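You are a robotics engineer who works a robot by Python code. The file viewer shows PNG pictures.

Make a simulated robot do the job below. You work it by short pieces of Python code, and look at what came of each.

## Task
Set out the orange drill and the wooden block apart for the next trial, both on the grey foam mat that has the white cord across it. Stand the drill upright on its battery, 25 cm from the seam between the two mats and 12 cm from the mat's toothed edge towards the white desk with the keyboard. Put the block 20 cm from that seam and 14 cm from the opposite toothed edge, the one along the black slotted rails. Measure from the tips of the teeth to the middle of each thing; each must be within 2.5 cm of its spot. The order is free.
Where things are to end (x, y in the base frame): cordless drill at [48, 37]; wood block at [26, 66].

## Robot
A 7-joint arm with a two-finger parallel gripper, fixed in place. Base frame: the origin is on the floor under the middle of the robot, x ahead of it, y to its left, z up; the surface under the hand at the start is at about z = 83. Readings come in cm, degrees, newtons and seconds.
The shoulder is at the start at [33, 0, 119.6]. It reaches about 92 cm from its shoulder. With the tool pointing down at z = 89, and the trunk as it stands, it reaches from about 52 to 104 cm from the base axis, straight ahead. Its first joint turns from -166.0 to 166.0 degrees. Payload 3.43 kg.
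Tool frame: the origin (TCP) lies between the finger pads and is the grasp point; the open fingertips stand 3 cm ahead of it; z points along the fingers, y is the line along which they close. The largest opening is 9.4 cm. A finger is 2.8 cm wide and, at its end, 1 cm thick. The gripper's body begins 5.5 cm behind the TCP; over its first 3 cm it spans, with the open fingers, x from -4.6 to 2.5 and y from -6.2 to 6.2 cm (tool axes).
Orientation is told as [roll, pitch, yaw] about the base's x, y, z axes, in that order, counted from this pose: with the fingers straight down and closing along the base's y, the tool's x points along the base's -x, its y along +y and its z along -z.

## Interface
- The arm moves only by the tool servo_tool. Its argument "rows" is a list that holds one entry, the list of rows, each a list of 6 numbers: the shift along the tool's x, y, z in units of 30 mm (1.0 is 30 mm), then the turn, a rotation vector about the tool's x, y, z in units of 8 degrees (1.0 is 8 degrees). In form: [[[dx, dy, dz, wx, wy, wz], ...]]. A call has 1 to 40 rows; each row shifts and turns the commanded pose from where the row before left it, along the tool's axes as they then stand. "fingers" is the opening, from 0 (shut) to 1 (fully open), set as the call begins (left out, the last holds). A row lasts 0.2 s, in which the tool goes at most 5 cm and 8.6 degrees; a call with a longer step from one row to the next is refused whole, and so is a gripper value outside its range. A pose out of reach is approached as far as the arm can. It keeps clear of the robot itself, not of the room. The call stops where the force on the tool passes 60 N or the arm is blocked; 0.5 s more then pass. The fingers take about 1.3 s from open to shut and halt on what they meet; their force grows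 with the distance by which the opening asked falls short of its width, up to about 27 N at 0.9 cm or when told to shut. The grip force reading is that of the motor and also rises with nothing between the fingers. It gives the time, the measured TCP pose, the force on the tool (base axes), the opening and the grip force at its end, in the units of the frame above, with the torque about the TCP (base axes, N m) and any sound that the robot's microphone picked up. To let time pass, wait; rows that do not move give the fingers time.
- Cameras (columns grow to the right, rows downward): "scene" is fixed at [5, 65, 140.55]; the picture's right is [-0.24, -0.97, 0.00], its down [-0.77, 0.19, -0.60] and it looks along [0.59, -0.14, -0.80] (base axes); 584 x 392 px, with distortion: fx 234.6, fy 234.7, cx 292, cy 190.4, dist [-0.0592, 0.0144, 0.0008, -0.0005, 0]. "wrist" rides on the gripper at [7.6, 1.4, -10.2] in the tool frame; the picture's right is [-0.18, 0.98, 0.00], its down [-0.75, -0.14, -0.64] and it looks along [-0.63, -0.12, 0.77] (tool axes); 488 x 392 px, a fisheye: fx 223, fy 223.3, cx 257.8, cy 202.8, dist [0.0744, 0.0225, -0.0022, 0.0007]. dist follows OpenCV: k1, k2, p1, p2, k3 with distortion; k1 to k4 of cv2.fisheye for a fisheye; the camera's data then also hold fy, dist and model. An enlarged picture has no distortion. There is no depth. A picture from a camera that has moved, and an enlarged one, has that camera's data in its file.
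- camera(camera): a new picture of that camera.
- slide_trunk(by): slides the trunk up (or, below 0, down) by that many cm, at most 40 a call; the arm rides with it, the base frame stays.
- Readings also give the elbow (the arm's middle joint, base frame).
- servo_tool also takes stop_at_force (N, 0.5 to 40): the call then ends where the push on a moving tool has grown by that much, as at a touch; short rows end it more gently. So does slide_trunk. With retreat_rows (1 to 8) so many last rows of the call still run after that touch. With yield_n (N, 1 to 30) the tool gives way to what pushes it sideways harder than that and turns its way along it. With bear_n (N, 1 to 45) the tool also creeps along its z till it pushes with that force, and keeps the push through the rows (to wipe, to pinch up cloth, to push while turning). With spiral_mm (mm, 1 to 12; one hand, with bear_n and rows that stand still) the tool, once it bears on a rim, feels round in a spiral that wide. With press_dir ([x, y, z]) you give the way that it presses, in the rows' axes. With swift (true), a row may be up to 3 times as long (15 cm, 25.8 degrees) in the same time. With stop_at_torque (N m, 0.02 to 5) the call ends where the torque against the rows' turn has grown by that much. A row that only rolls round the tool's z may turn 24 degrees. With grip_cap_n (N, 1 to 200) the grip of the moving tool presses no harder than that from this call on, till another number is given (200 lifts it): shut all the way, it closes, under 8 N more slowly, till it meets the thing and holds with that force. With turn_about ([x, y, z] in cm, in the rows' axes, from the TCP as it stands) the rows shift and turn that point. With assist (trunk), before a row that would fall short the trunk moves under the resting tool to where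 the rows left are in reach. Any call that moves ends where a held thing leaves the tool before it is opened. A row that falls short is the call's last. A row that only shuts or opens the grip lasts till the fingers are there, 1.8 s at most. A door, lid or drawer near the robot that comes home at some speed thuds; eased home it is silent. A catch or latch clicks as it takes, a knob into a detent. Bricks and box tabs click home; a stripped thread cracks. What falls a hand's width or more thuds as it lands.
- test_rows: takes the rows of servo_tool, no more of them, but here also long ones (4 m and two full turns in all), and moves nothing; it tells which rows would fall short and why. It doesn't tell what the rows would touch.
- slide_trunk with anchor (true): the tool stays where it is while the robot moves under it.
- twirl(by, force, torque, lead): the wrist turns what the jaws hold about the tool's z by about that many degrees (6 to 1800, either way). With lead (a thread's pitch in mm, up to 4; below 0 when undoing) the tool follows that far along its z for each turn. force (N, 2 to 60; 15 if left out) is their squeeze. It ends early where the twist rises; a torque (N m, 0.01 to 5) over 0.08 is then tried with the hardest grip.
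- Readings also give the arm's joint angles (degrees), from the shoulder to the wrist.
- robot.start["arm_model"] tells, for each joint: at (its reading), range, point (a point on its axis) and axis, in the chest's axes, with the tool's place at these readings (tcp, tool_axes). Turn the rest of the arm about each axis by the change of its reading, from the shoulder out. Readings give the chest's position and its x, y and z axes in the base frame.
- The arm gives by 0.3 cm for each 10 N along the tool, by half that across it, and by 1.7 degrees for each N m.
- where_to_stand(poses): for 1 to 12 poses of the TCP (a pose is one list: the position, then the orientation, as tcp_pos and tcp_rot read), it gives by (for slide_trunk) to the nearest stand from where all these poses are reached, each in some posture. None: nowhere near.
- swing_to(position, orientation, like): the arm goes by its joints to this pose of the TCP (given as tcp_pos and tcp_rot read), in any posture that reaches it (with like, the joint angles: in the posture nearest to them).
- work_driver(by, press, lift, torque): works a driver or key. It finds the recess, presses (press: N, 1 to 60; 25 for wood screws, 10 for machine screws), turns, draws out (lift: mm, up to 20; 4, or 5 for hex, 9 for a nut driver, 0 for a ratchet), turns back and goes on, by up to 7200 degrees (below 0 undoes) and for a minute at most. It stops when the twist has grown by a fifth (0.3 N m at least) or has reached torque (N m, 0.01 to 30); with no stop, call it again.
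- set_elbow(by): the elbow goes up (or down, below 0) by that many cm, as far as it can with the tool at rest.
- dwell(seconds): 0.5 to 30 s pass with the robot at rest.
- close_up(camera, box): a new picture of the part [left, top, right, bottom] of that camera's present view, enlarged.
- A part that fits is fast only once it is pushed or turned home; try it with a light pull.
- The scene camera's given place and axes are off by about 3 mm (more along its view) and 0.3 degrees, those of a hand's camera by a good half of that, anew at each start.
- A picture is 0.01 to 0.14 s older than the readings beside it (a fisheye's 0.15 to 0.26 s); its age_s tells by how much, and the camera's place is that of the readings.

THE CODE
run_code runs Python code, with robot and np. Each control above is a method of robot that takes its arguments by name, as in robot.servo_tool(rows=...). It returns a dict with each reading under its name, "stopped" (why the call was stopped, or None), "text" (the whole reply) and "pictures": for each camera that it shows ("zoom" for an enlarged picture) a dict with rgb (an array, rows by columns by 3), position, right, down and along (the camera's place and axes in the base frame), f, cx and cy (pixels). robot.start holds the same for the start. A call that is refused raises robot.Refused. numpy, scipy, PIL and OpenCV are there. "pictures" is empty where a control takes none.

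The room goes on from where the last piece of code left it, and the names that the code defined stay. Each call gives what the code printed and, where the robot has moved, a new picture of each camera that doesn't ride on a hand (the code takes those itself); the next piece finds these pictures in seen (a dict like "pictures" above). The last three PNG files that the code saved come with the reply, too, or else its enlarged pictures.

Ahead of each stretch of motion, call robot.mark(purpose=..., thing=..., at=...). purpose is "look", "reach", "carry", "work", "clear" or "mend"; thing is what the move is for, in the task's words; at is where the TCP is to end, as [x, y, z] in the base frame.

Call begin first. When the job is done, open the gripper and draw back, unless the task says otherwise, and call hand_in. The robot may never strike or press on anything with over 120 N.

Request:
begin()

```text
The code runs in /workdir/runs/start0.
time_s: 0.0
tcp_pos: [34.23, 55.86, 119.96]
tcp_rot: [0.0, 0.0, 0.0]
wrist_force: [-0.2, 0.2, -0.5]
ft_torque: [-0.01, 0.05, 0.0]
finger_gap: 9.39
grasp_force: 0.0
joint angles: [-123.5, 98.7, 66.2, 64.9, -88.0, -115.2, 57.3]
elbow: [15.6, 32.02, 126.64]
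trunk travel left (down, up): [-39.1, 21.9]
chest position: [32.95, 0.01, 119.64]
chest axes: [[1.0, 0.0, 0.0], [0.0, 1.0, -0.0002], [0.0, 0.0002, 1.0]]
at 0 s; pictures: scene
```

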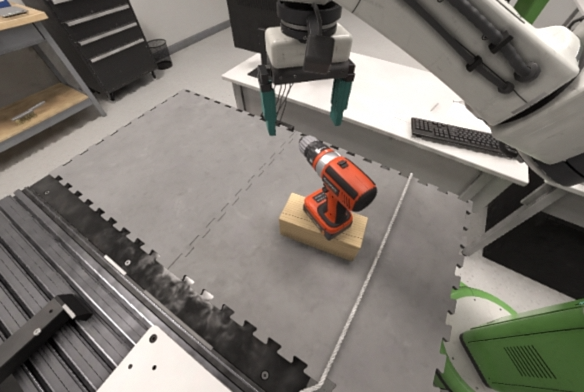

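```python
from PIL import Image
import cv2
print({k:(v if k!='pictures' else None) for k,v in robot.start.items()})
s=robot.camera(camera='scene'); S0=s['pictures']['scene']
print({k:v for k,v in S0.items() if k!='rgb'})
w=robot.camera(camera='wrist'); W0=w['pictures']['wrist']
print({k:v for k,v in W0.items() if k!='rgb'})
Image.fromarray(S0['rgb']).resize((1752,1176),Image.LANCZOS).save('s0.png')
Image.fromarray(W0['rgb']).resize((1464,1176),Image.LANCZOS).save('w0.png')
z=robot.close_up(camera='scene',box=[260,120,410,270]); Z0=z['pictures']['zoom']
print({k:v for k,v in Z0.items() if k!='rgb'},Z0['rgb'].shape)
Image.fromarray(Z0['rgb']).save('z0.png')
```

```text
{'stopped': None, 'text': 'time_s: 0.0\ntcp_pos: [34.23, 55.86, 119.96]\ntcp_rot: [0.0, 0.0, 0.0]\nwrist_force: [-0.2, 0.2, -0.5]\nft_torque: [-0.01, 0.05, 0.0]\nfinger_gap: 9.39\ngrasp_force: 0.0\njoint angles: [-123.5, 98.7, 66.2, 64.9, -88.0, -115.2, 57.3]\nelbow: [15.6, 32.02, 126.64]\ntrunk travel left (down, up): [-39.1, 21.9]\nchest position: [32.95, 0.01, 119.64]\nchest axes: [[1.0, 0.0, 0.0], [0.0, 1.0, -0.0002], [0.0, 0.0002, 1.0]]', 'time_s': 0.0, 'tcp_pos': [34.23, 55.86, 119.96], 'tcp_rot': [0.0, 0.0, 0.0], 'wrist_force': [-0.2, 0.2, -0.5], 'ft_torque': [-0.01, 0.05, 0.0], 'finger_gap': 9.39, 'grasp_force': 0.0, 'joint angles': [-123.5, 98.7, 66.2, 64.9, -88.0, -115.2, 57.3], 'elbow': [15.6, 32.02, 126.64], 'trunk travel left (down, up)': [-39.1, 21.9], 'chest position': [32.95, 0.01, 119.64], 'chest axes': [[1.0, 0.0, 0.0], [0.0, 1.0, -0.0002], [0.0, 0.0002, 1.0]], 'pictures': None, 'arm_model': {'at': [-123.54, 98.73, 66.2, 64.85, -87.99, -115.17, 57.31], 'range': [[-164.0, 164.0], [-66.0, 124.0], [-147.0, 147.0], [2.0, 147.0], [-164.0, 164.0], [-115.0, 115.0], [-172.0, 172.0]], 'point': [[-0.01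, -0.02, 10.02], [-0.01, -0.02, 0.02], [-6.08, 9.15, 1.71], [-17.28, 32.25, 7.16], [-15.25, 42.34, 11.52], [1.12, 55.88, 21.04], [1.13, 55.88, 14.04]], 'axis': [[0.0, 0.0002, -1.0], [0.8335, 0.5525, 0.0001], [-0.5461, 0.8239, 0.1519], [0.2597, 0.3389, -0.9043], [0.489, 0.7614, 0.4257], [0.8414, -0.5405, 0.0002], [0.0005, 0.0003, -1.0]], 'slides': [False, False, False, False, False, False, False], 'tcp': [1.13, 55.88, 0.54], 'tool_axes': [[-1.0, 0.0004, -0.0005], [0.0004, 1.0, 0.0003], [0.0005, 0.0003, -1.0]]}}
{'position': array([  5.  ,  65.  , 140.55]), 'right': array([-0.2365, -0.9716,  0.    ]), 'down': array([-0.7736,  0.1883, -0.605 ]), 'along': array([ 0.5879, -0.1431, -0.7962]), 'f': 234.6, 'cx': 292.0, 'cy': 190.4, 'fy': 234.7, 'dist': array([-0.0592,  0.0144,  0.0008, -0.0005,  0.    ]), 'model': 'radial', 'age_s': 0.084}
{'position': array([ 26.58,  57.45, 130.32]), 'right': array([ 1.860e-01,  9.825e-01, -6.000e-04]), 'down': array([ 0.7532, -0.1422,  0.6422]), 'along': array([ 0.6309, -0.1199, -0.7666]), 'f': 223.0, 'cx': 257.8, 'cy': 202.8, 'fy': 223.3, 'dist': array([ 0.0744,  0.0225, -0.0022,  0.0007]), 'model': 'fisheye', 'age_s': 0.216}
{'position': array([  5.  ,  65.  , 140.55]), 'right': array([-0.2365, -0.9716,  0.    ]), 'down': array([-0.7736,  0.1883, -0.605 ]), 'along': array([ 0.5879, -0.1431, -0.7962]), 'f': 600.1, 'cx': 179.0, 'cy': 183.8, 'age_s': 0.084} (391, 584, 3)
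at 0 s; pictures: s0.png, w0.png, z0.png
```

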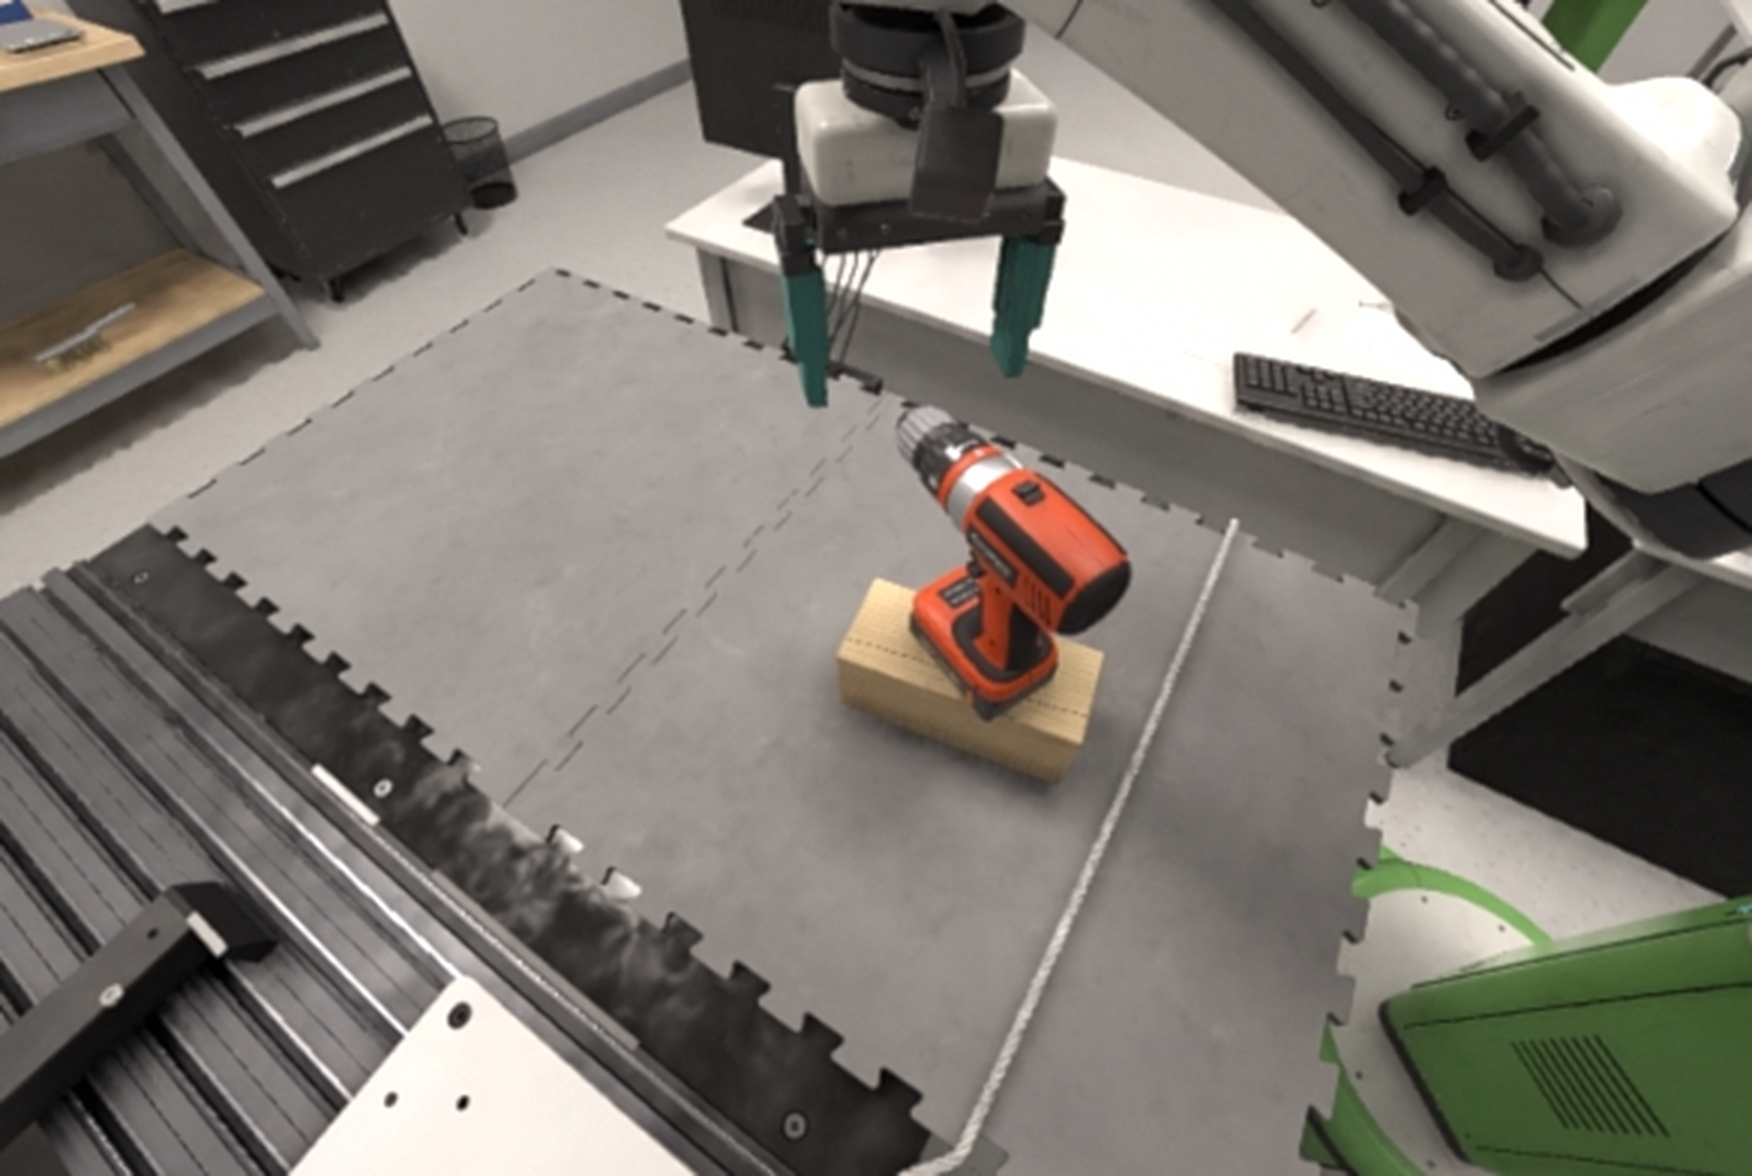

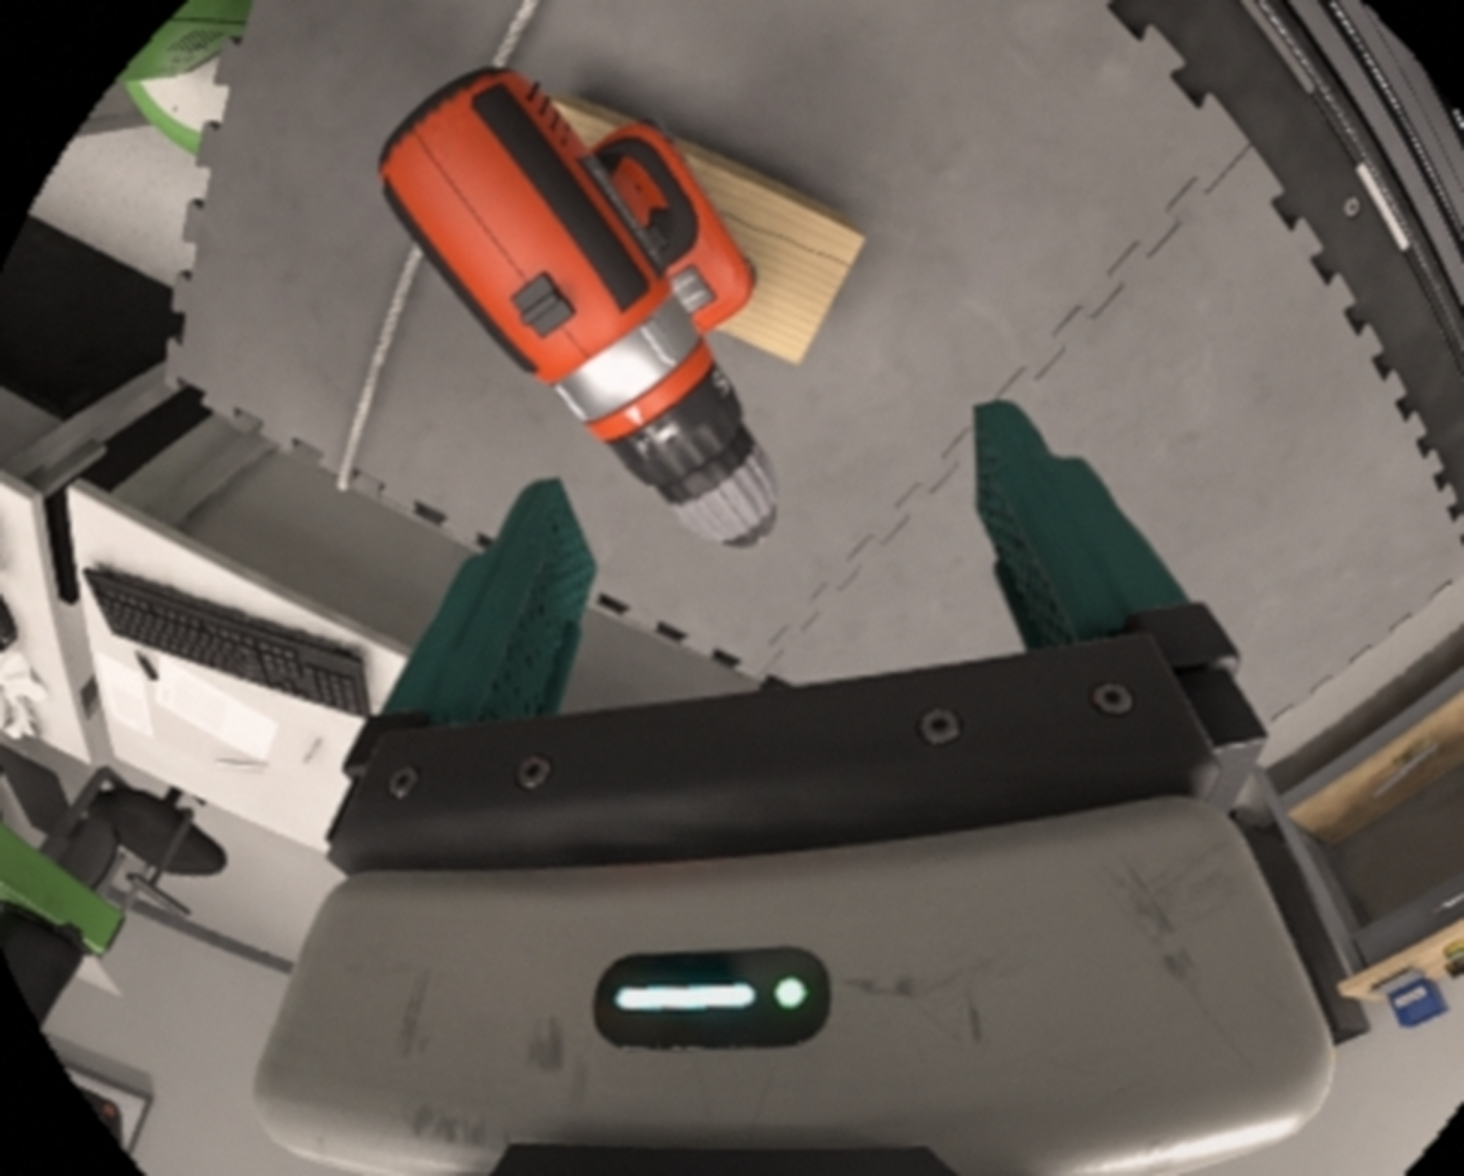

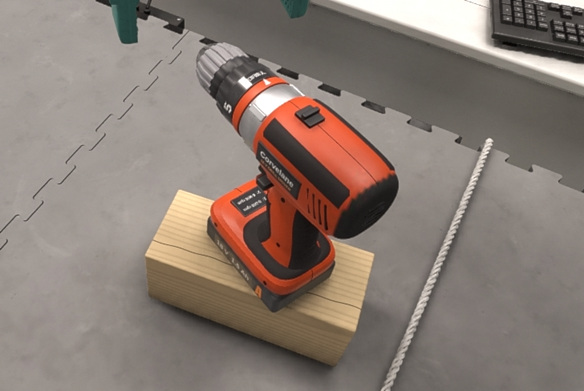

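```python
def ray(P,u,v):
    f=P['f'];fy=P.get('fy',f)
    K=np.array([[f,0,P['cx']],[0,fy,P['cy']],[0,0,1.]])
    p=np.array([[[u,v]]],float)
    if P.get('model')=='fisheye': x,y=cv2.fisheye.undistortPoints(p,K,np.array(P['dist'],float))[0,0]
    elif 'dist' in P: x,y=cv2.undistortPoints(p,K,np.array(P['dist'],float))[0,0]
    else: x,y=(u-P['cx'])/f,(v-P['cy'])/fy
    d=x*P['right']+y*P['down']+P['along']
    return np.array(P['position'],float),d/np.linalg.norm(d)
def onz(P,u,v,z):
    o,d=ray(P,u,v); return o+d*(z-o[2])/d[2]
def proj(P,X):
    X=np.atleast_2d(np.array(X,float))-P['position']
    c=np.stack([X@P['right'],X@P['down'],X@P['along']],1)
    f=P['f'];fy=P.get('fy',f)
    K=np.array([[f,0,P['cx']],[0,fy,P['cy']],[0,0,1.]])
    if P.get('model')=='fisheye': return cv2.fisheye.projectPoints(c[None],np.zeros(3),np.zeros(3),K,np.array(P['dist'],float))[0].reshape(-1,2)
    return cv2.projectPoints(c,np.zeros(3),np.zeros(3),K,np.array(P.get('dist',np.zeros(5)),float))[0].reshape(-1,2)
def tri(*obs):
    A=np.zeros((3,3));b=np.zeros(3);rs=[ray(*o) for o in obs]
    for o,d in rs:
        M=np.eye(3)-np.outer(d,d);A+=M;b+=M@o
    X=np.linalg.solve(A,b)
    return X.round(2),[round(float(np.linalg.norm(np.cross(X-o,d))),2) for o,d in rs]
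def zoom(cam,box,name,sc=2):
    Z=robot.close_up(camera=cam,box=box)['pictures']['zoom']
    h,w=Z['rgb'].shape[:2]
    Image.fromarray(Z['rgb']).resize((w*sc,h*sc),Image.LANCZOS).save(name)
    return Z
ZS=zoom('scene',[265,125,395,270],'zs.png')
ZW=zoom('wrist',[110,5,310,195],'zw.png')
ZS2=zoom('scene',[290,130,390,215],'zs2.png')
for Z in (ZS,ZW,ZS2): print({k:v for k,v in Z.items() if k!='rgb'},Z['rgb'].shape)
```

```text
{'position': array([  5.  ,  65.  , 140.55]), 'right': array([-0.2365, -0.9716,  0.    ]), 'down': array([-0.7736,  0.1883, -0.605 ]), 'along': array([ 0.5879, -0.1431, -0.7962]), 'f': 623.3, 'cx': 188.7, 'cy': 176.5, 'age_s': 0.084} (391, 584, 3)
{'position': array([ 26.58,  57.45, 130.32]), 'right': array([ 1.860e-01,  9.825e-01, -6.000e-04]), 'down': array([ 0.7532, -0.1422,  0.6422]), 'along': array([ 0.6309, -0.1199, -0.7666]), 'f': 391.5, 'cx': 371.8, 'cy': 499.3, 'age_s': 0.216} (488, 488, 3)
{'position': array([  5.  ,  65.  , 140.55]), 'right': array([-0.2365, -0.9716,  0.    ]), 'down': array([-0.7736,  0.1883, -0.605 ]), 'along': array([ 0.5879, -0.1431, -0.7962]), 'f': 1065.6, 'cx': 70.6, 'cy': 278.5, 'age_s': 0.084} (391, 584, 3)
at 0 s; pictures: zs.png, zw.png, zs2.png
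```

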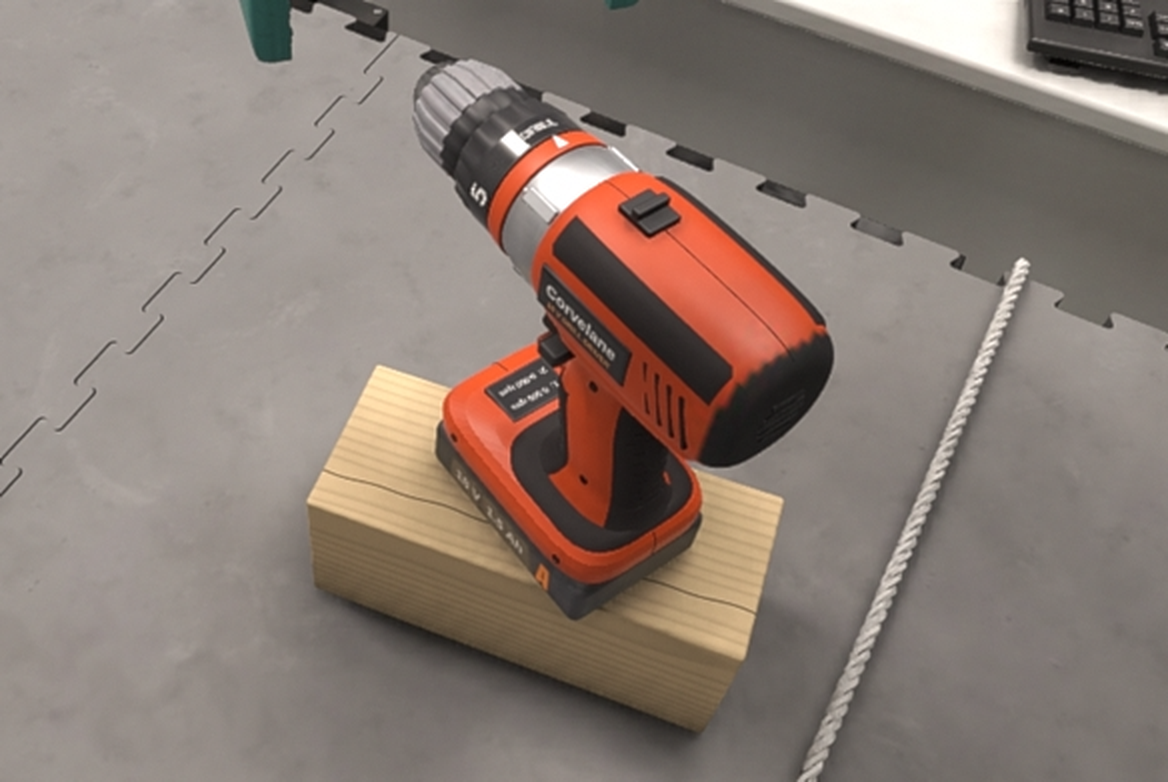

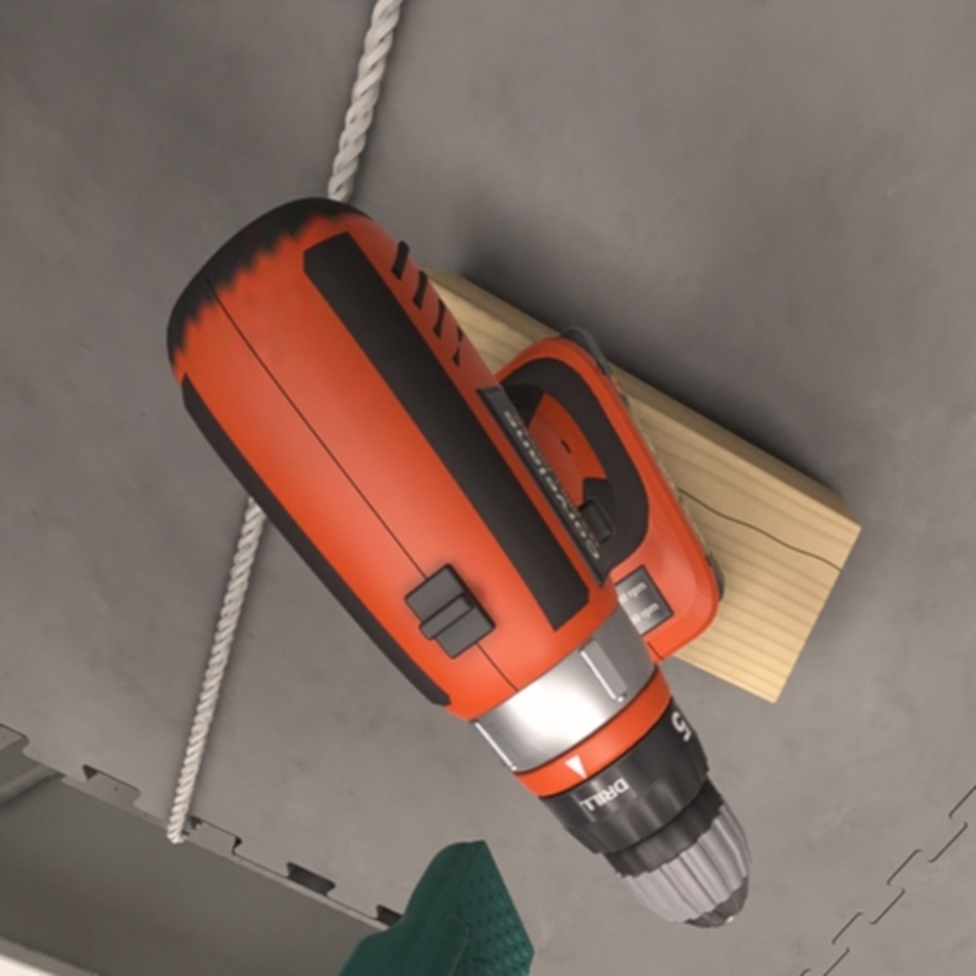

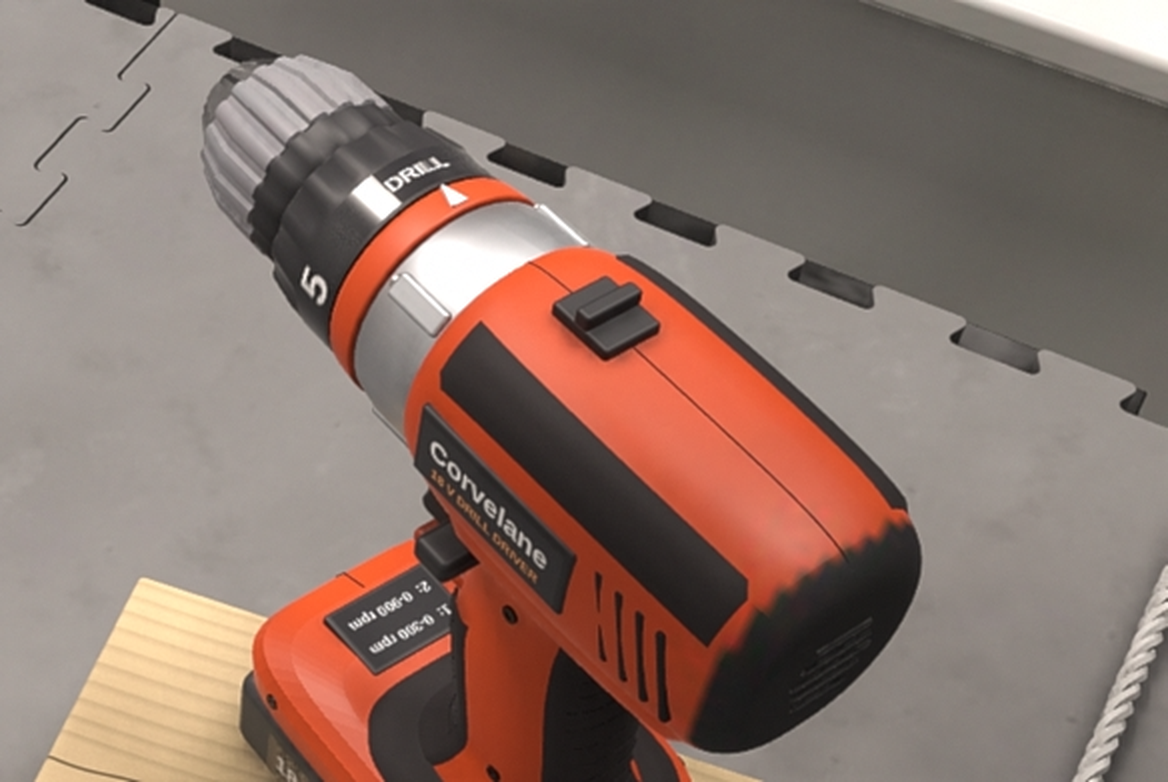

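```python
def o(P,u,v,s=2): return (P,(u+.5)/s-.5,(v+.5)/s-.5)
pts={
'arrow tip':(o(ZS2,445,184),o(ZW,584,777)),
'seam front':(o(ZS2,531,263),o(ZW,517,691)),
'seam rear':(o(ZS2,846,556),o(ZW,217,296)),
'switch rearleft':(o(ZS2,604,352),o(ZW,448,565)),
'stripe front up':(o(ZS2,483,322),o(ZW,555,630)),
'stripe rear low':(o(ZS2,709,646),o(ZW,347,232)),
'label rear top':(o(ZS2,574,556),o(ZW,482,390)),
'label front top':(o(ZS2,427,405),o(ZW,601,585)),
'block far-left top':(o(ZS,380,366),o(ZW,776,702)),
'block near-left top':(o(ZS,307,499),o(ZW,860,526)),
'block near-left bot':(o(ZS,315,587),o(ZW,838,494)),
'crack':(o(ZS,324,470),o(ZW,841,568)),
'cord end':(o(ZS,1022,262),o(ZW,176,840)),
'screw':(o(ZS,584,479),o(ZW,566,446)),
'batt label':(o(ZS2,325,618),o(ZW,671,616)),
}
for k,v in pts.items(): print(k,tri(*v))
for z in (90,90.5,91,91.5):
    print(z,[onz(*o(ZS,*p),z).round(1)[:2] for p in [(380,366),(307,499),(744,659),(783,499)]])
print([onz(*o(ZS,*p),83).round(1) for p in [(315,587),(703,732)]])
```

```text
arrow tip (array([ 34.13,  51.8 , 111.41]), [0.06, 0.06])
seam front (array([ 31.83,  50.82, 111.2 ]), [0.09, 0.09])
seam rear (array([ 24.07,  47.78, 110.77]), [0.14, 0.14])
switch rearleft (array([ 28.95,  50.5 , 111.63]), [0.08, 0.08])
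stripe front up (array([ 30.73,  52.14, 111.02]), [0.07, 0.07])
stripe rear low (array([ 23.57,  50.25, 109.6 ]), [0.09, 0.09])
label rear top (array([ 26.27,  51.72, 109.24]), [0.1, 0.1])
label front top (array([ 30.33,  53.17, 109.37]), [0.04, 0.04])
block far-left top (array([39.8 , 56.45, 92.4 ]), [0.03, 0.03])
block near-left top (array([33.3 , 61.23, 92.44]), [0.13, 0.13])
block near-left bot (array([33.23, 61.16, 83.95]), [0.2, 0.2])
crack (array([34.72, 60.22, 92.3 ]), [0.06, 0.06])
cord end (array([44.52, 15.28, 83.55]), [0.18, 0.18])
screw (array([28.04, 51.11, 98.62]), [0.03, 0.03])
batt label (array([34.12, 53.13, 97.12]), [0.05, 0.05])
90 [array([41.5, 56. ]), array([34.8, 61.2]), array([22.6, 44.5]), array([29.5, 39.5])]
90.5 [array([41.2, 56.1]), array([34.5, 61.2]), array([22.4, 44.7]), array([29.3, 39.8])]
91 [array([40.8, 56.2]), array([34.2, 61.2]), array([22.3, 44.9]), array([29.1, 40. ])]
91.5 [array([40.4, 56.3]), array([33.9, 61.3]), array([22.1, 45.1]), array([28.8, 40.3])]
[array([33.8, 61.3, 83. ]), array([22.1, 45.1, 83. ])]
at 0 s; pictures: none, as the robot has not moved
```

```python
def topview(P,z,x0=-10,x1=90,y0=0,y1=110,s=10):
    xs=np.arange(x1,x0,-1/s);ys=np.arange(y1,y0,-1/s)
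    Y,X=np.meshgrid(ys,xs)
    uv=proj(P,np.stack([X.ravel(),Y.ravel(),np.full(X.size,z)],1)).astype(np.float32).reshape(*X.shape,2)
    im=cv2.remap(P['rgb'],uv[...,0],uv[...,1],cv2.INTER_CUBIC)
    f=lambda x,y:(int(round((y1-y)*s)),int(round((x1-x)*s)))
    return np.ascontiguousarray(im),f
ZM=robot.close_up(camera='scene',box=[140,110,490,392])['pictures']['zoom']
im,f=topview(ZM,83.2)
for x in range(0,90,10):
    for y in range(10,110,10): cv2.circle(im,f(x,y),2,(255,255,0),-1)
for p in [(48,37),(26,66)]: cv2.circle(im,f(*p),25,(255,0,0),2)
Image.fromarray(im).save('top.png')
```

```text
at 0 s; pictures: top.png
```

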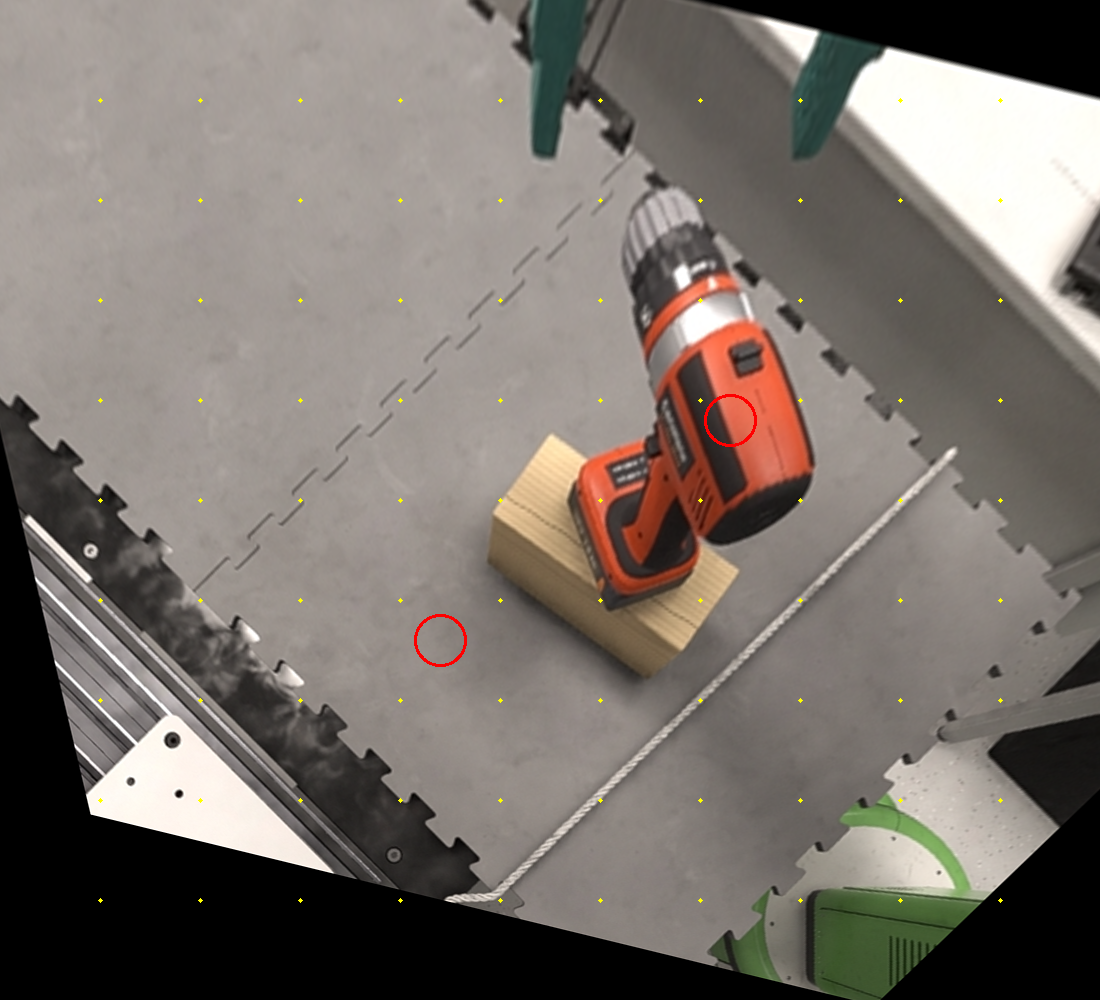

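```python
a=np.radians(21.6); ax=np.array([np.cos(a),np.sin(a),0]); lat=np.array([-np.sin(a),np.cos(a),0]); O=np.array([24.07,47.78,0])
def loc(X): X=np.array(X)-O; return np.round([X@ax,X@lat,X[2]],2)
def onplane(P,u,v,off):
    oo,d=ray(P,u,v); return oo+d*((O+off*lat-oo)@lat)/(d@lat)
for k,v in pts.items(): print(k,loc(tri(*v)[0]))
print('dir switch',[ (loc(t[0]),t[1]) for t in (tri(o(ZS2,415,540),o(ZW,607,537)),tri(o(ZS2,446,566),o(ZW,590,502)))])
print('tip',loc(onplane(*o(ZW,730,920),0)))
print('rear cap',loc(onplane(*o(ZS2,850,670),0)))
print('batt rear seam',loc(onplane(*o(ZS,654,553),0)),'batt front seam',loc(onplane(*o(ZS,497,364),0)))
for p in [(573,619),(436,455),(698,540)]: print('batt bottom',loc(onz(*o(ZS,*p),92.2)))
for z in (92,92.4):
    c=np.array([onz(*o(ZS,*p),z)[:2] for p in [(380,366),(307,499),(744,659),(783,499)]])
    print(z,c.round(2),c.mean(0),[np.linalg.norm(c[i]-c[(i+1)%4]).round(2) for i in range(4)],np.degrees(np.arctan2(*(c[1]-c[2])[::-1])),np.degrees(np.arctan2(*(c[0]-c[3])[::-1])))
from scipy.spatial.transform import Rotation as Rot
R0=np.diag([-1.,1,-1])
def Rm(rpy): return Rot.from_euler('xyz',rpy,degrees=True).as_matrix()@R0
def mkrows(p0,r0,poses):
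    p=np.array(p0,float);R=Rm(r0);rows=[]
    for q,r in poses:
        q=np.array(q,float);R1=Rm(r)
        rows.append(list(R.T@(q-p)/3)+list(Rot.from_matrix(R.T@R1).as_rotvec(degrees=True)/8))
        p,R=q,R1
    return [[[float(x) for x in r] for r in rows]]
st=robot.start
print(robot.test_rows(rows=mkrows(st['tcp_pos'],st['tcp_rot'],[([29.5,50,116],[0,0,21.6]),([29.5,50,108.7],[0,0,21.6]),([29.5,50,112],[0,0,21.6]),([47,36.5,112],[0,0,21.6]),([47,36.5,99.5],[0,0,21.6]),([47,36.5,109],[0,0,21.6]),([30.7,51,104],[0,0,53.7]),([30.7,51,89.5],[0,0,53.7]),([30.7,51,93],[0,0,53.7]),([26,66,93],[0,0,53.7]),([26,66,89.5],[0,0,53.7]),([26,66,106],[0,0,53.7])]))['text'])
```

```text
arrow tip [1.0830e+01 3.0000e-02 1.1141e+02]
seam front [ 8.330e+00 -3.000e-02  1.112e+02]
seam rear [  0.     0.   110.77]
switch rearleft [  5.54   0.73 111.63]
stripe front up [  7.8    1.6  111.02]
stripe rear low [  0.44   2.48 109.6 ]
label rear top [  3.5    2.85 109.24]
label front top [  7.8    2.71 109.37]
block far-left top [17.82  2.27 92.4 ]
block near-left top [13.53  9.11 92.44]
block near-left bot [13.44  9.07 83.95]
crack [14.48  7.65 92.3 ]
cord end [  7.05 -37.75  83.55]
screw [ 4.92  1.63 98.62]
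batt label [11.31  1.27 97.12]
dir switch [(array([  7.37,   2.72, 105.57]), [0.07, 0.07]), (array([  6.42,   2.82, 105.76]), [0.01, 0.01])]
tip [ 17.77  -0.   109.2 ]
rear cap [ -1.06  -0.   108.58]
batt rear seam [ 1.82  0.   95.51] batt front seam [12.17 -0.   96.98]
batt bottom [ 2.47  3.21 92.2 ]
batt bottom [12.29  3.01 92.2 ]
batt bottom [ 2.15 -3.7  92.2 ]
92 [[40.08 56.36]
 [33.62 61.31]
 [21.91 45.35]
 [28.57 40.53]] [31.04484543 50.88663688] [np.float64(8.14), np.float64(19.8), np.float64(8.22), np.float64(19.57)] 53.71534958225339 53.95013215057511
92.4 [[39.79 56.43]
 [33.39 61.34]
 [21.77 45.51]
 [28.37 40.73]] [30.8302638  51.00291588] [np.float64(8.07), np.float64(19.64), np.float64(8.15), np.float64(19.41)] 53.71534958225341 53.95013215057512
every row is in reach
at 0 s; pictures: scene
```

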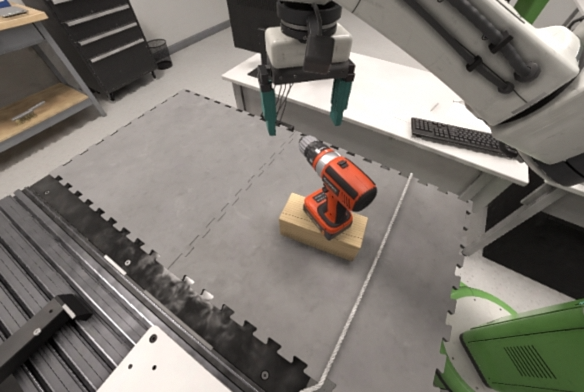

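```python
def path(wps,vmax=2.4,wmax=6.0,r=3.0,acc=0.7):
    # wps: [x,y,z,roll,pitch,yaw]; rounded corners, eased start and end; speeds per row
    W=np.array(wps,float);D=[W[0]]
    for i in range(1,len(W)-1):
        a_,b_,c_=W[i-1],W[i],W[i+1]
        l1=np.linalg.norm((a_-b_)[:3]);l2=np.linalg.norm((c_-b_)[:3])
        p=b_+(a_-b_)*min(r/l1,.5);q=b_+(c_-b_)*min(r/l2,.5)
        for t in np.linspace(0,1,20): D.append((1-t)**2*p+2*t*(1-t)*b_+t*t*q)
    D.append(W[-1]);D=np.array(D);d=np.diff(D,axis=0)
    s=np.r_[0,np.cumsum(np.maximum(np.linalg.norm(d[:,:3],axis=1),np.linalg.norm(d[:,3:],axis=1)*vmax/wmax)+1e-9)]
    L=s[-1];g=np.linspace(0,L,4001);m=(g[1:]+g[:-1])/2
    v=np.minimum(vmax,np.sqrt(2*acc*np.minimum(m,L-m)));T=np.r_[0,np.cumsum(np.diff(g)/v)]
    n=int(np.ceil(T[-1]));ss=np.interp(np.linspace(0,T[-1],n+1)[1:],T,g)
    Q=np.stack([np.interp(ss,s,D[:,k]) for k in range(6)],1)
    return [(q[:3],q[3:]) for q in Q]
cur=robot.start
def go(wps,pk={},**kw):
    global cur
    P=path([list(cur['tcp_pos'])+list(cur['tcp_rot'])]+wps,**pk)
    rows=mkrows(cur['tcp_pos'],cur['tcp_rot'],P)
    t=robot.test_rows(rows=rows)['text']
    if 'every row is in reach' not in t: print('NOT RUN:',t); return None
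    cur=robot.servo_tool(rows=rows,**kw); print(len(P),'rows; stopped:',cur['stopped']); print(cur['text']); return cur
G=O+6.6*ax; G[2]=109.7; print(G)
robot.mark(purpose='reach',thing='orange drill',at=[float(x) for x in G])
go([[G[0],G[1],116.3,0,0,21.6],[G[0],G[1],G[2],0,0,21.6]],pk=dict(vmax=2.0,r=2.0))
W1=robot.camera(camera='wrist')['pictures']['wrist']
Image.fromarray(W1['rgb']).resize((976,784),Image.LANCZOS).save('w1.png')
Z1=zoom('scene',[280,110,400,230],'z1.png')
```

```text
[ 30.20652481  50.20962205 109.7       ]
10 rows; stopped: None
time_s: 2.5
tcp_pos: [30.11, 50.57, 109.86]
tcp_rot: [0.1, -0.1, 21.5]
wrist_force: [-0.7, 0.3, -0.3]
ft_torque: [0.01, -0.02, 0.0]
finger_gap: 9.39
grasp_force: 0.1
joint angles: [-139.1, 97.6, 81.7, 86.8, -97.2, -98.5, 29.7]
elbow: [7.7, 26.99, 124.87]
joints allow a turn about the tool's z of: [140.0, -200.0]
trunk travel left (down, up): [-39.1, 21.9]
chest position: [32.94, 0.01, 119.6]
chest axes: [[1.0, 0.0, 0.0], [0.0, 1.0, -0.0002], [0.0, 0.0002, 1.0]]
at 3 s; pictures: scene, w1.png, z1.png
```

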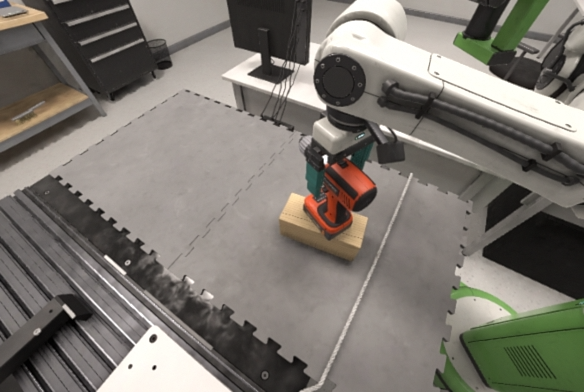

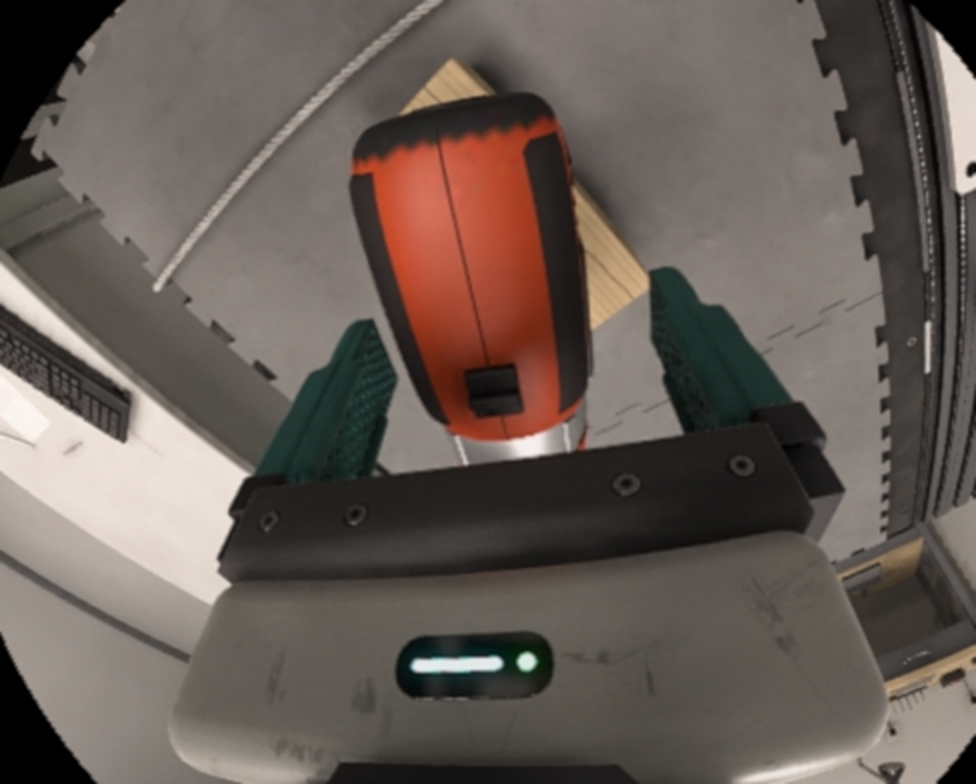

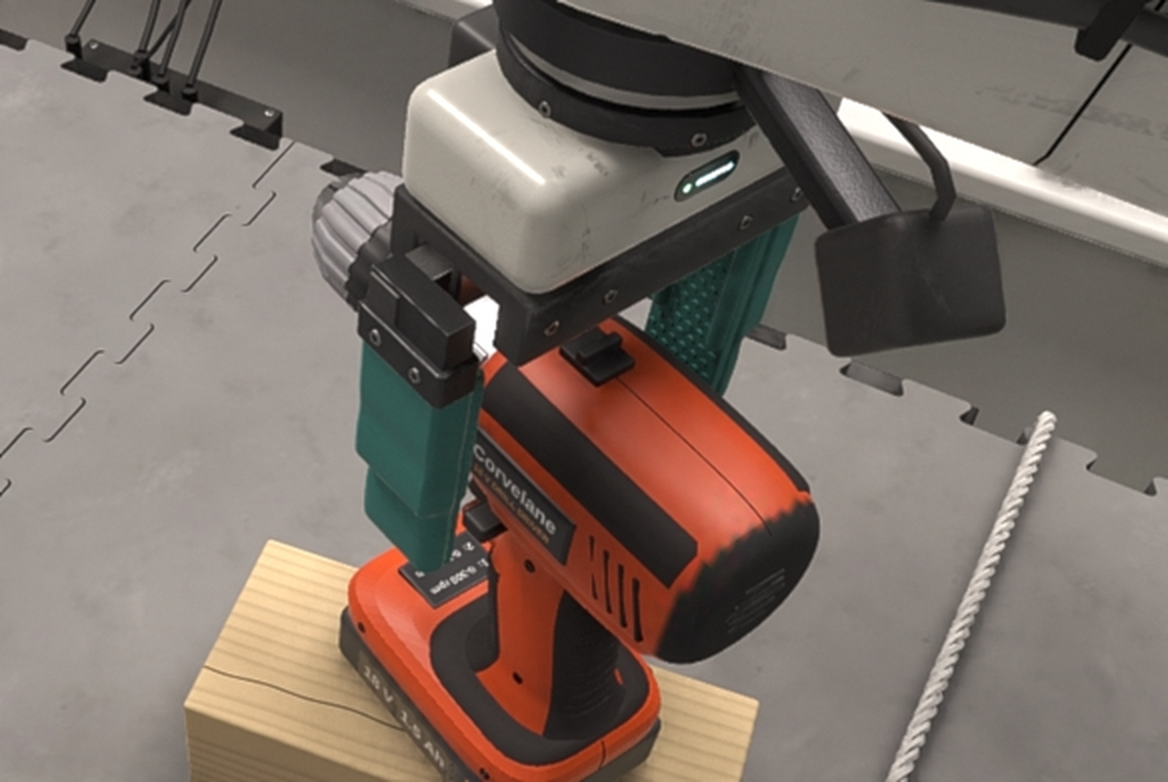

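```python
print(loc(cur['tcp_pos']))
print(loc(onz(*o(W1,505,436),111.2)),loc(onz(*o(W1,442,152),110.8)))
print(loc(onz(*o(W1,374,320),106.86)),loc(onz(*o(W1,651,271),106.86)))
print(tri(o(ZS,744,659),o(W1,451,59)))
print({k:v for k,v in W1.items() if k!='rgb'})
```

```text
[  6.64   0.37 109.86]
[  7.41  -0.18 111.2 ] [8.000e-02 4.000e-02 1.108e+02]
[  5.28  -4.43 106.86] [  5.24   4.96 106.86]
(array([21.96, 45.28, 91.84]), [0.01, 0.01])
{'position': array([ 22.57,  49.01, 120.1 ]), 'right': array([-0.1888,  0.982 ,  0.0017]), 'down': array([0.7521, 0.1435, 0.6433]), 'along': array([ 0.6315,  0.1228, -0.7656]), 'f': 223.0, 'cx': 257.8, 'cy': 202.8, 'fy': 223.3, 'dist': array([ 0.0744,  0.0225, -0.0022,  0.0007]), 'model': 'fisheye', 'age_s': 0.236}
at 3 s; pictures: none, as the robot has not moved
```

```python
cur=robot.servo_tool(rows=[[[0,-0.33/3,0.1/3,0,0,0]]+[[0]*6]*5],fingers=0)
print(cur['text'])
Z2=zoom('scene',[280,110,400,250],'z2.png')
W2=robot.camera(camera='wrist')['pictures']['wrist']
Image.fromarray(W2['rgb']).resize((976,784),Image.LANCZOS).save('w2.png')
```

```text
time_s: 4.1
tcp_pos: [30.34, 50.13, 109.83]
tcp_rot: [0.2, -0.1, 21.4]
wrist_force: [1.2, -1.0, 0.8]
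mean force: [0.41, -1.27, 0.71]
ft_torque: [0.06, -0.04, -0.02]
finger_gap: 5.62
grasp_force: 26.4
joint angles: [-139.5, 98.1, 82.4, 87.9, -97.7, -97.7, 29.2]
elbow: [7.79, 26.72, 125.04]
joints allow a turn about the tool's z of: [140.0, -200.0]
trunk travel left (down, up): [-39.1, 21.9]
chest position: [32.94, -0.0, 119.65]
chest axes: [[1.0, 0.0, 0.0], [0.0, 1.0, -0.0001], [0.0, 0.0001, 1.0]]
at 4 s; pictures: scene, z2.png, w2.png
```

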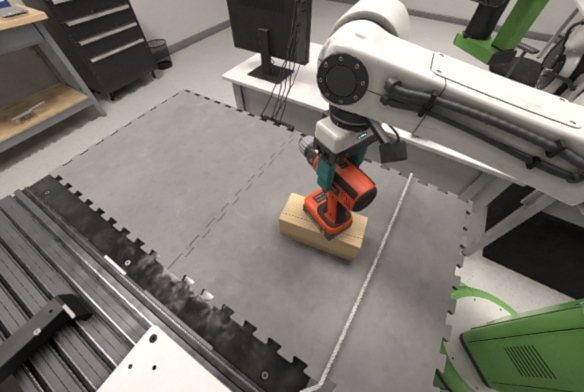

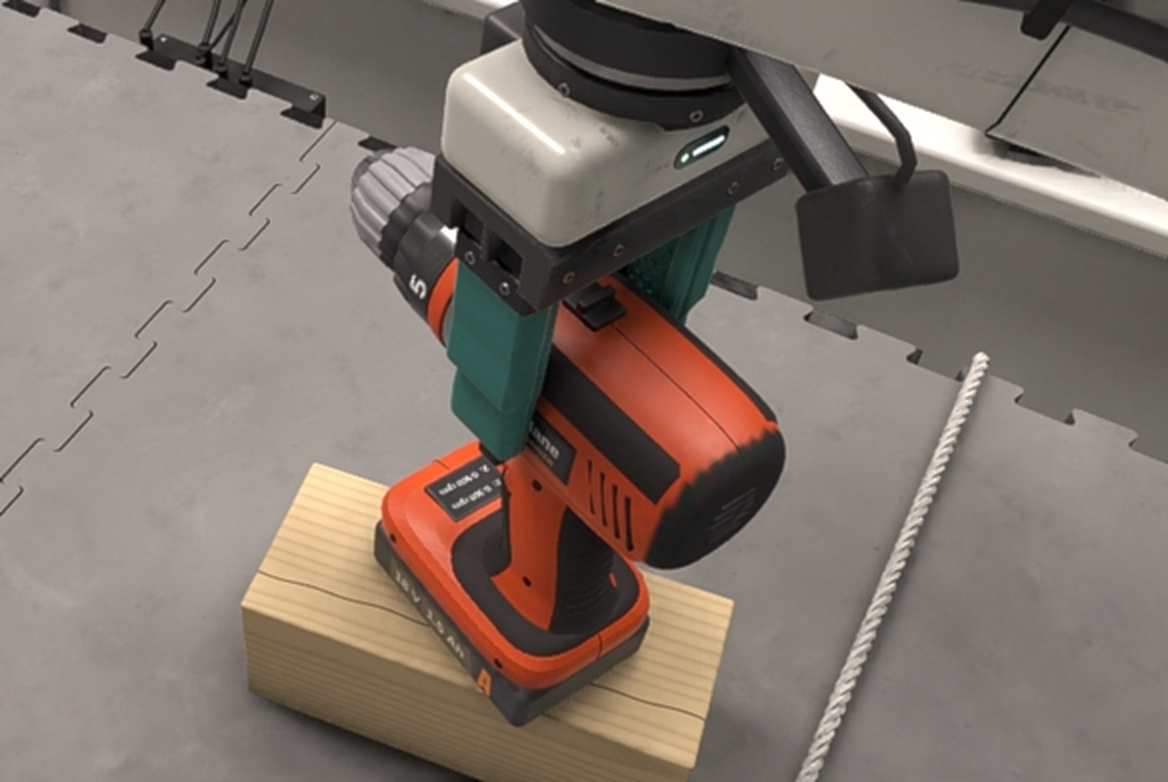

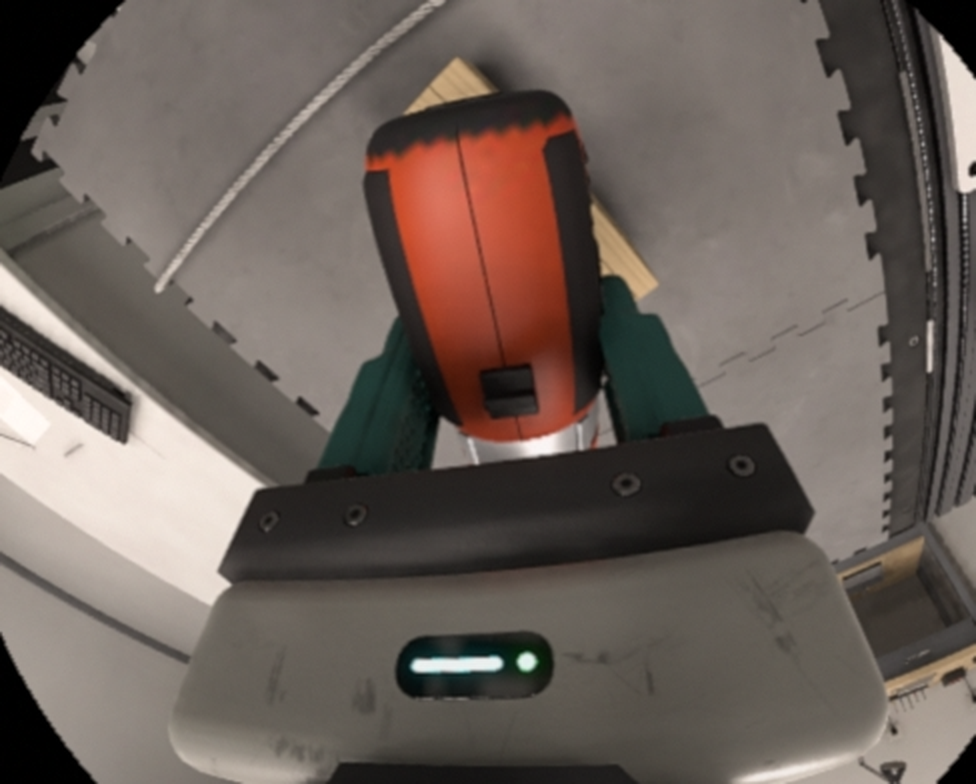

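```python
D=np.array([48,37,0])-0.95*ax; print(D)
robot.mark(purpose='carry',thing='orange drill',at=[float(D[0]),float(D[1]),101.0])
p=cur['tcp_pos']
go([[p[0],p[1],113.3,0,0,21.5]],pk=dict(vmax=1.2,acc=0.5))
Z3=zoom('scene',[270,100,400,265],'z3.png')
W3=robot.camera(camera='wrist')['pictures']['wrist']
Image.fromarray(W3['rgb']).resize((976,784),Image.LANCZOS).save('w3.png')
```

```text
[47.11671234 36.65028167  0.        ]
6 rows; stopped: None
time_s: 5.7
tcp_pos: [30.15, 50.08, 113.29]
tcp_rot: [-0.4, 0.0, 21.5]
wrist_force: [-0.4, -0.1, -8.9]
ft_torque: [0.08, -0.12, 0.0]
finger_gap: 5.62
grasp_force: 27.0
joint angles: [-138.9, 100.3, 79.7, 85.5, -99.9, -101.1, 30.0]
elbow: [8.14, 26.72, 126.87]
joints allow a turn about the tool's z of: [140.0, -200.0]
trunk travel left (down, up): [-39.1, 21.9]
chest position: [32.95, 0.02, 119.64]
chest axes: [[1.0, 0.0, -0.0001], [0.0, 1.0, -0.0003], [0.0001, 0.0003, 1.0]]
at 6 s; pictures: scene, z3.png, w3.png
```

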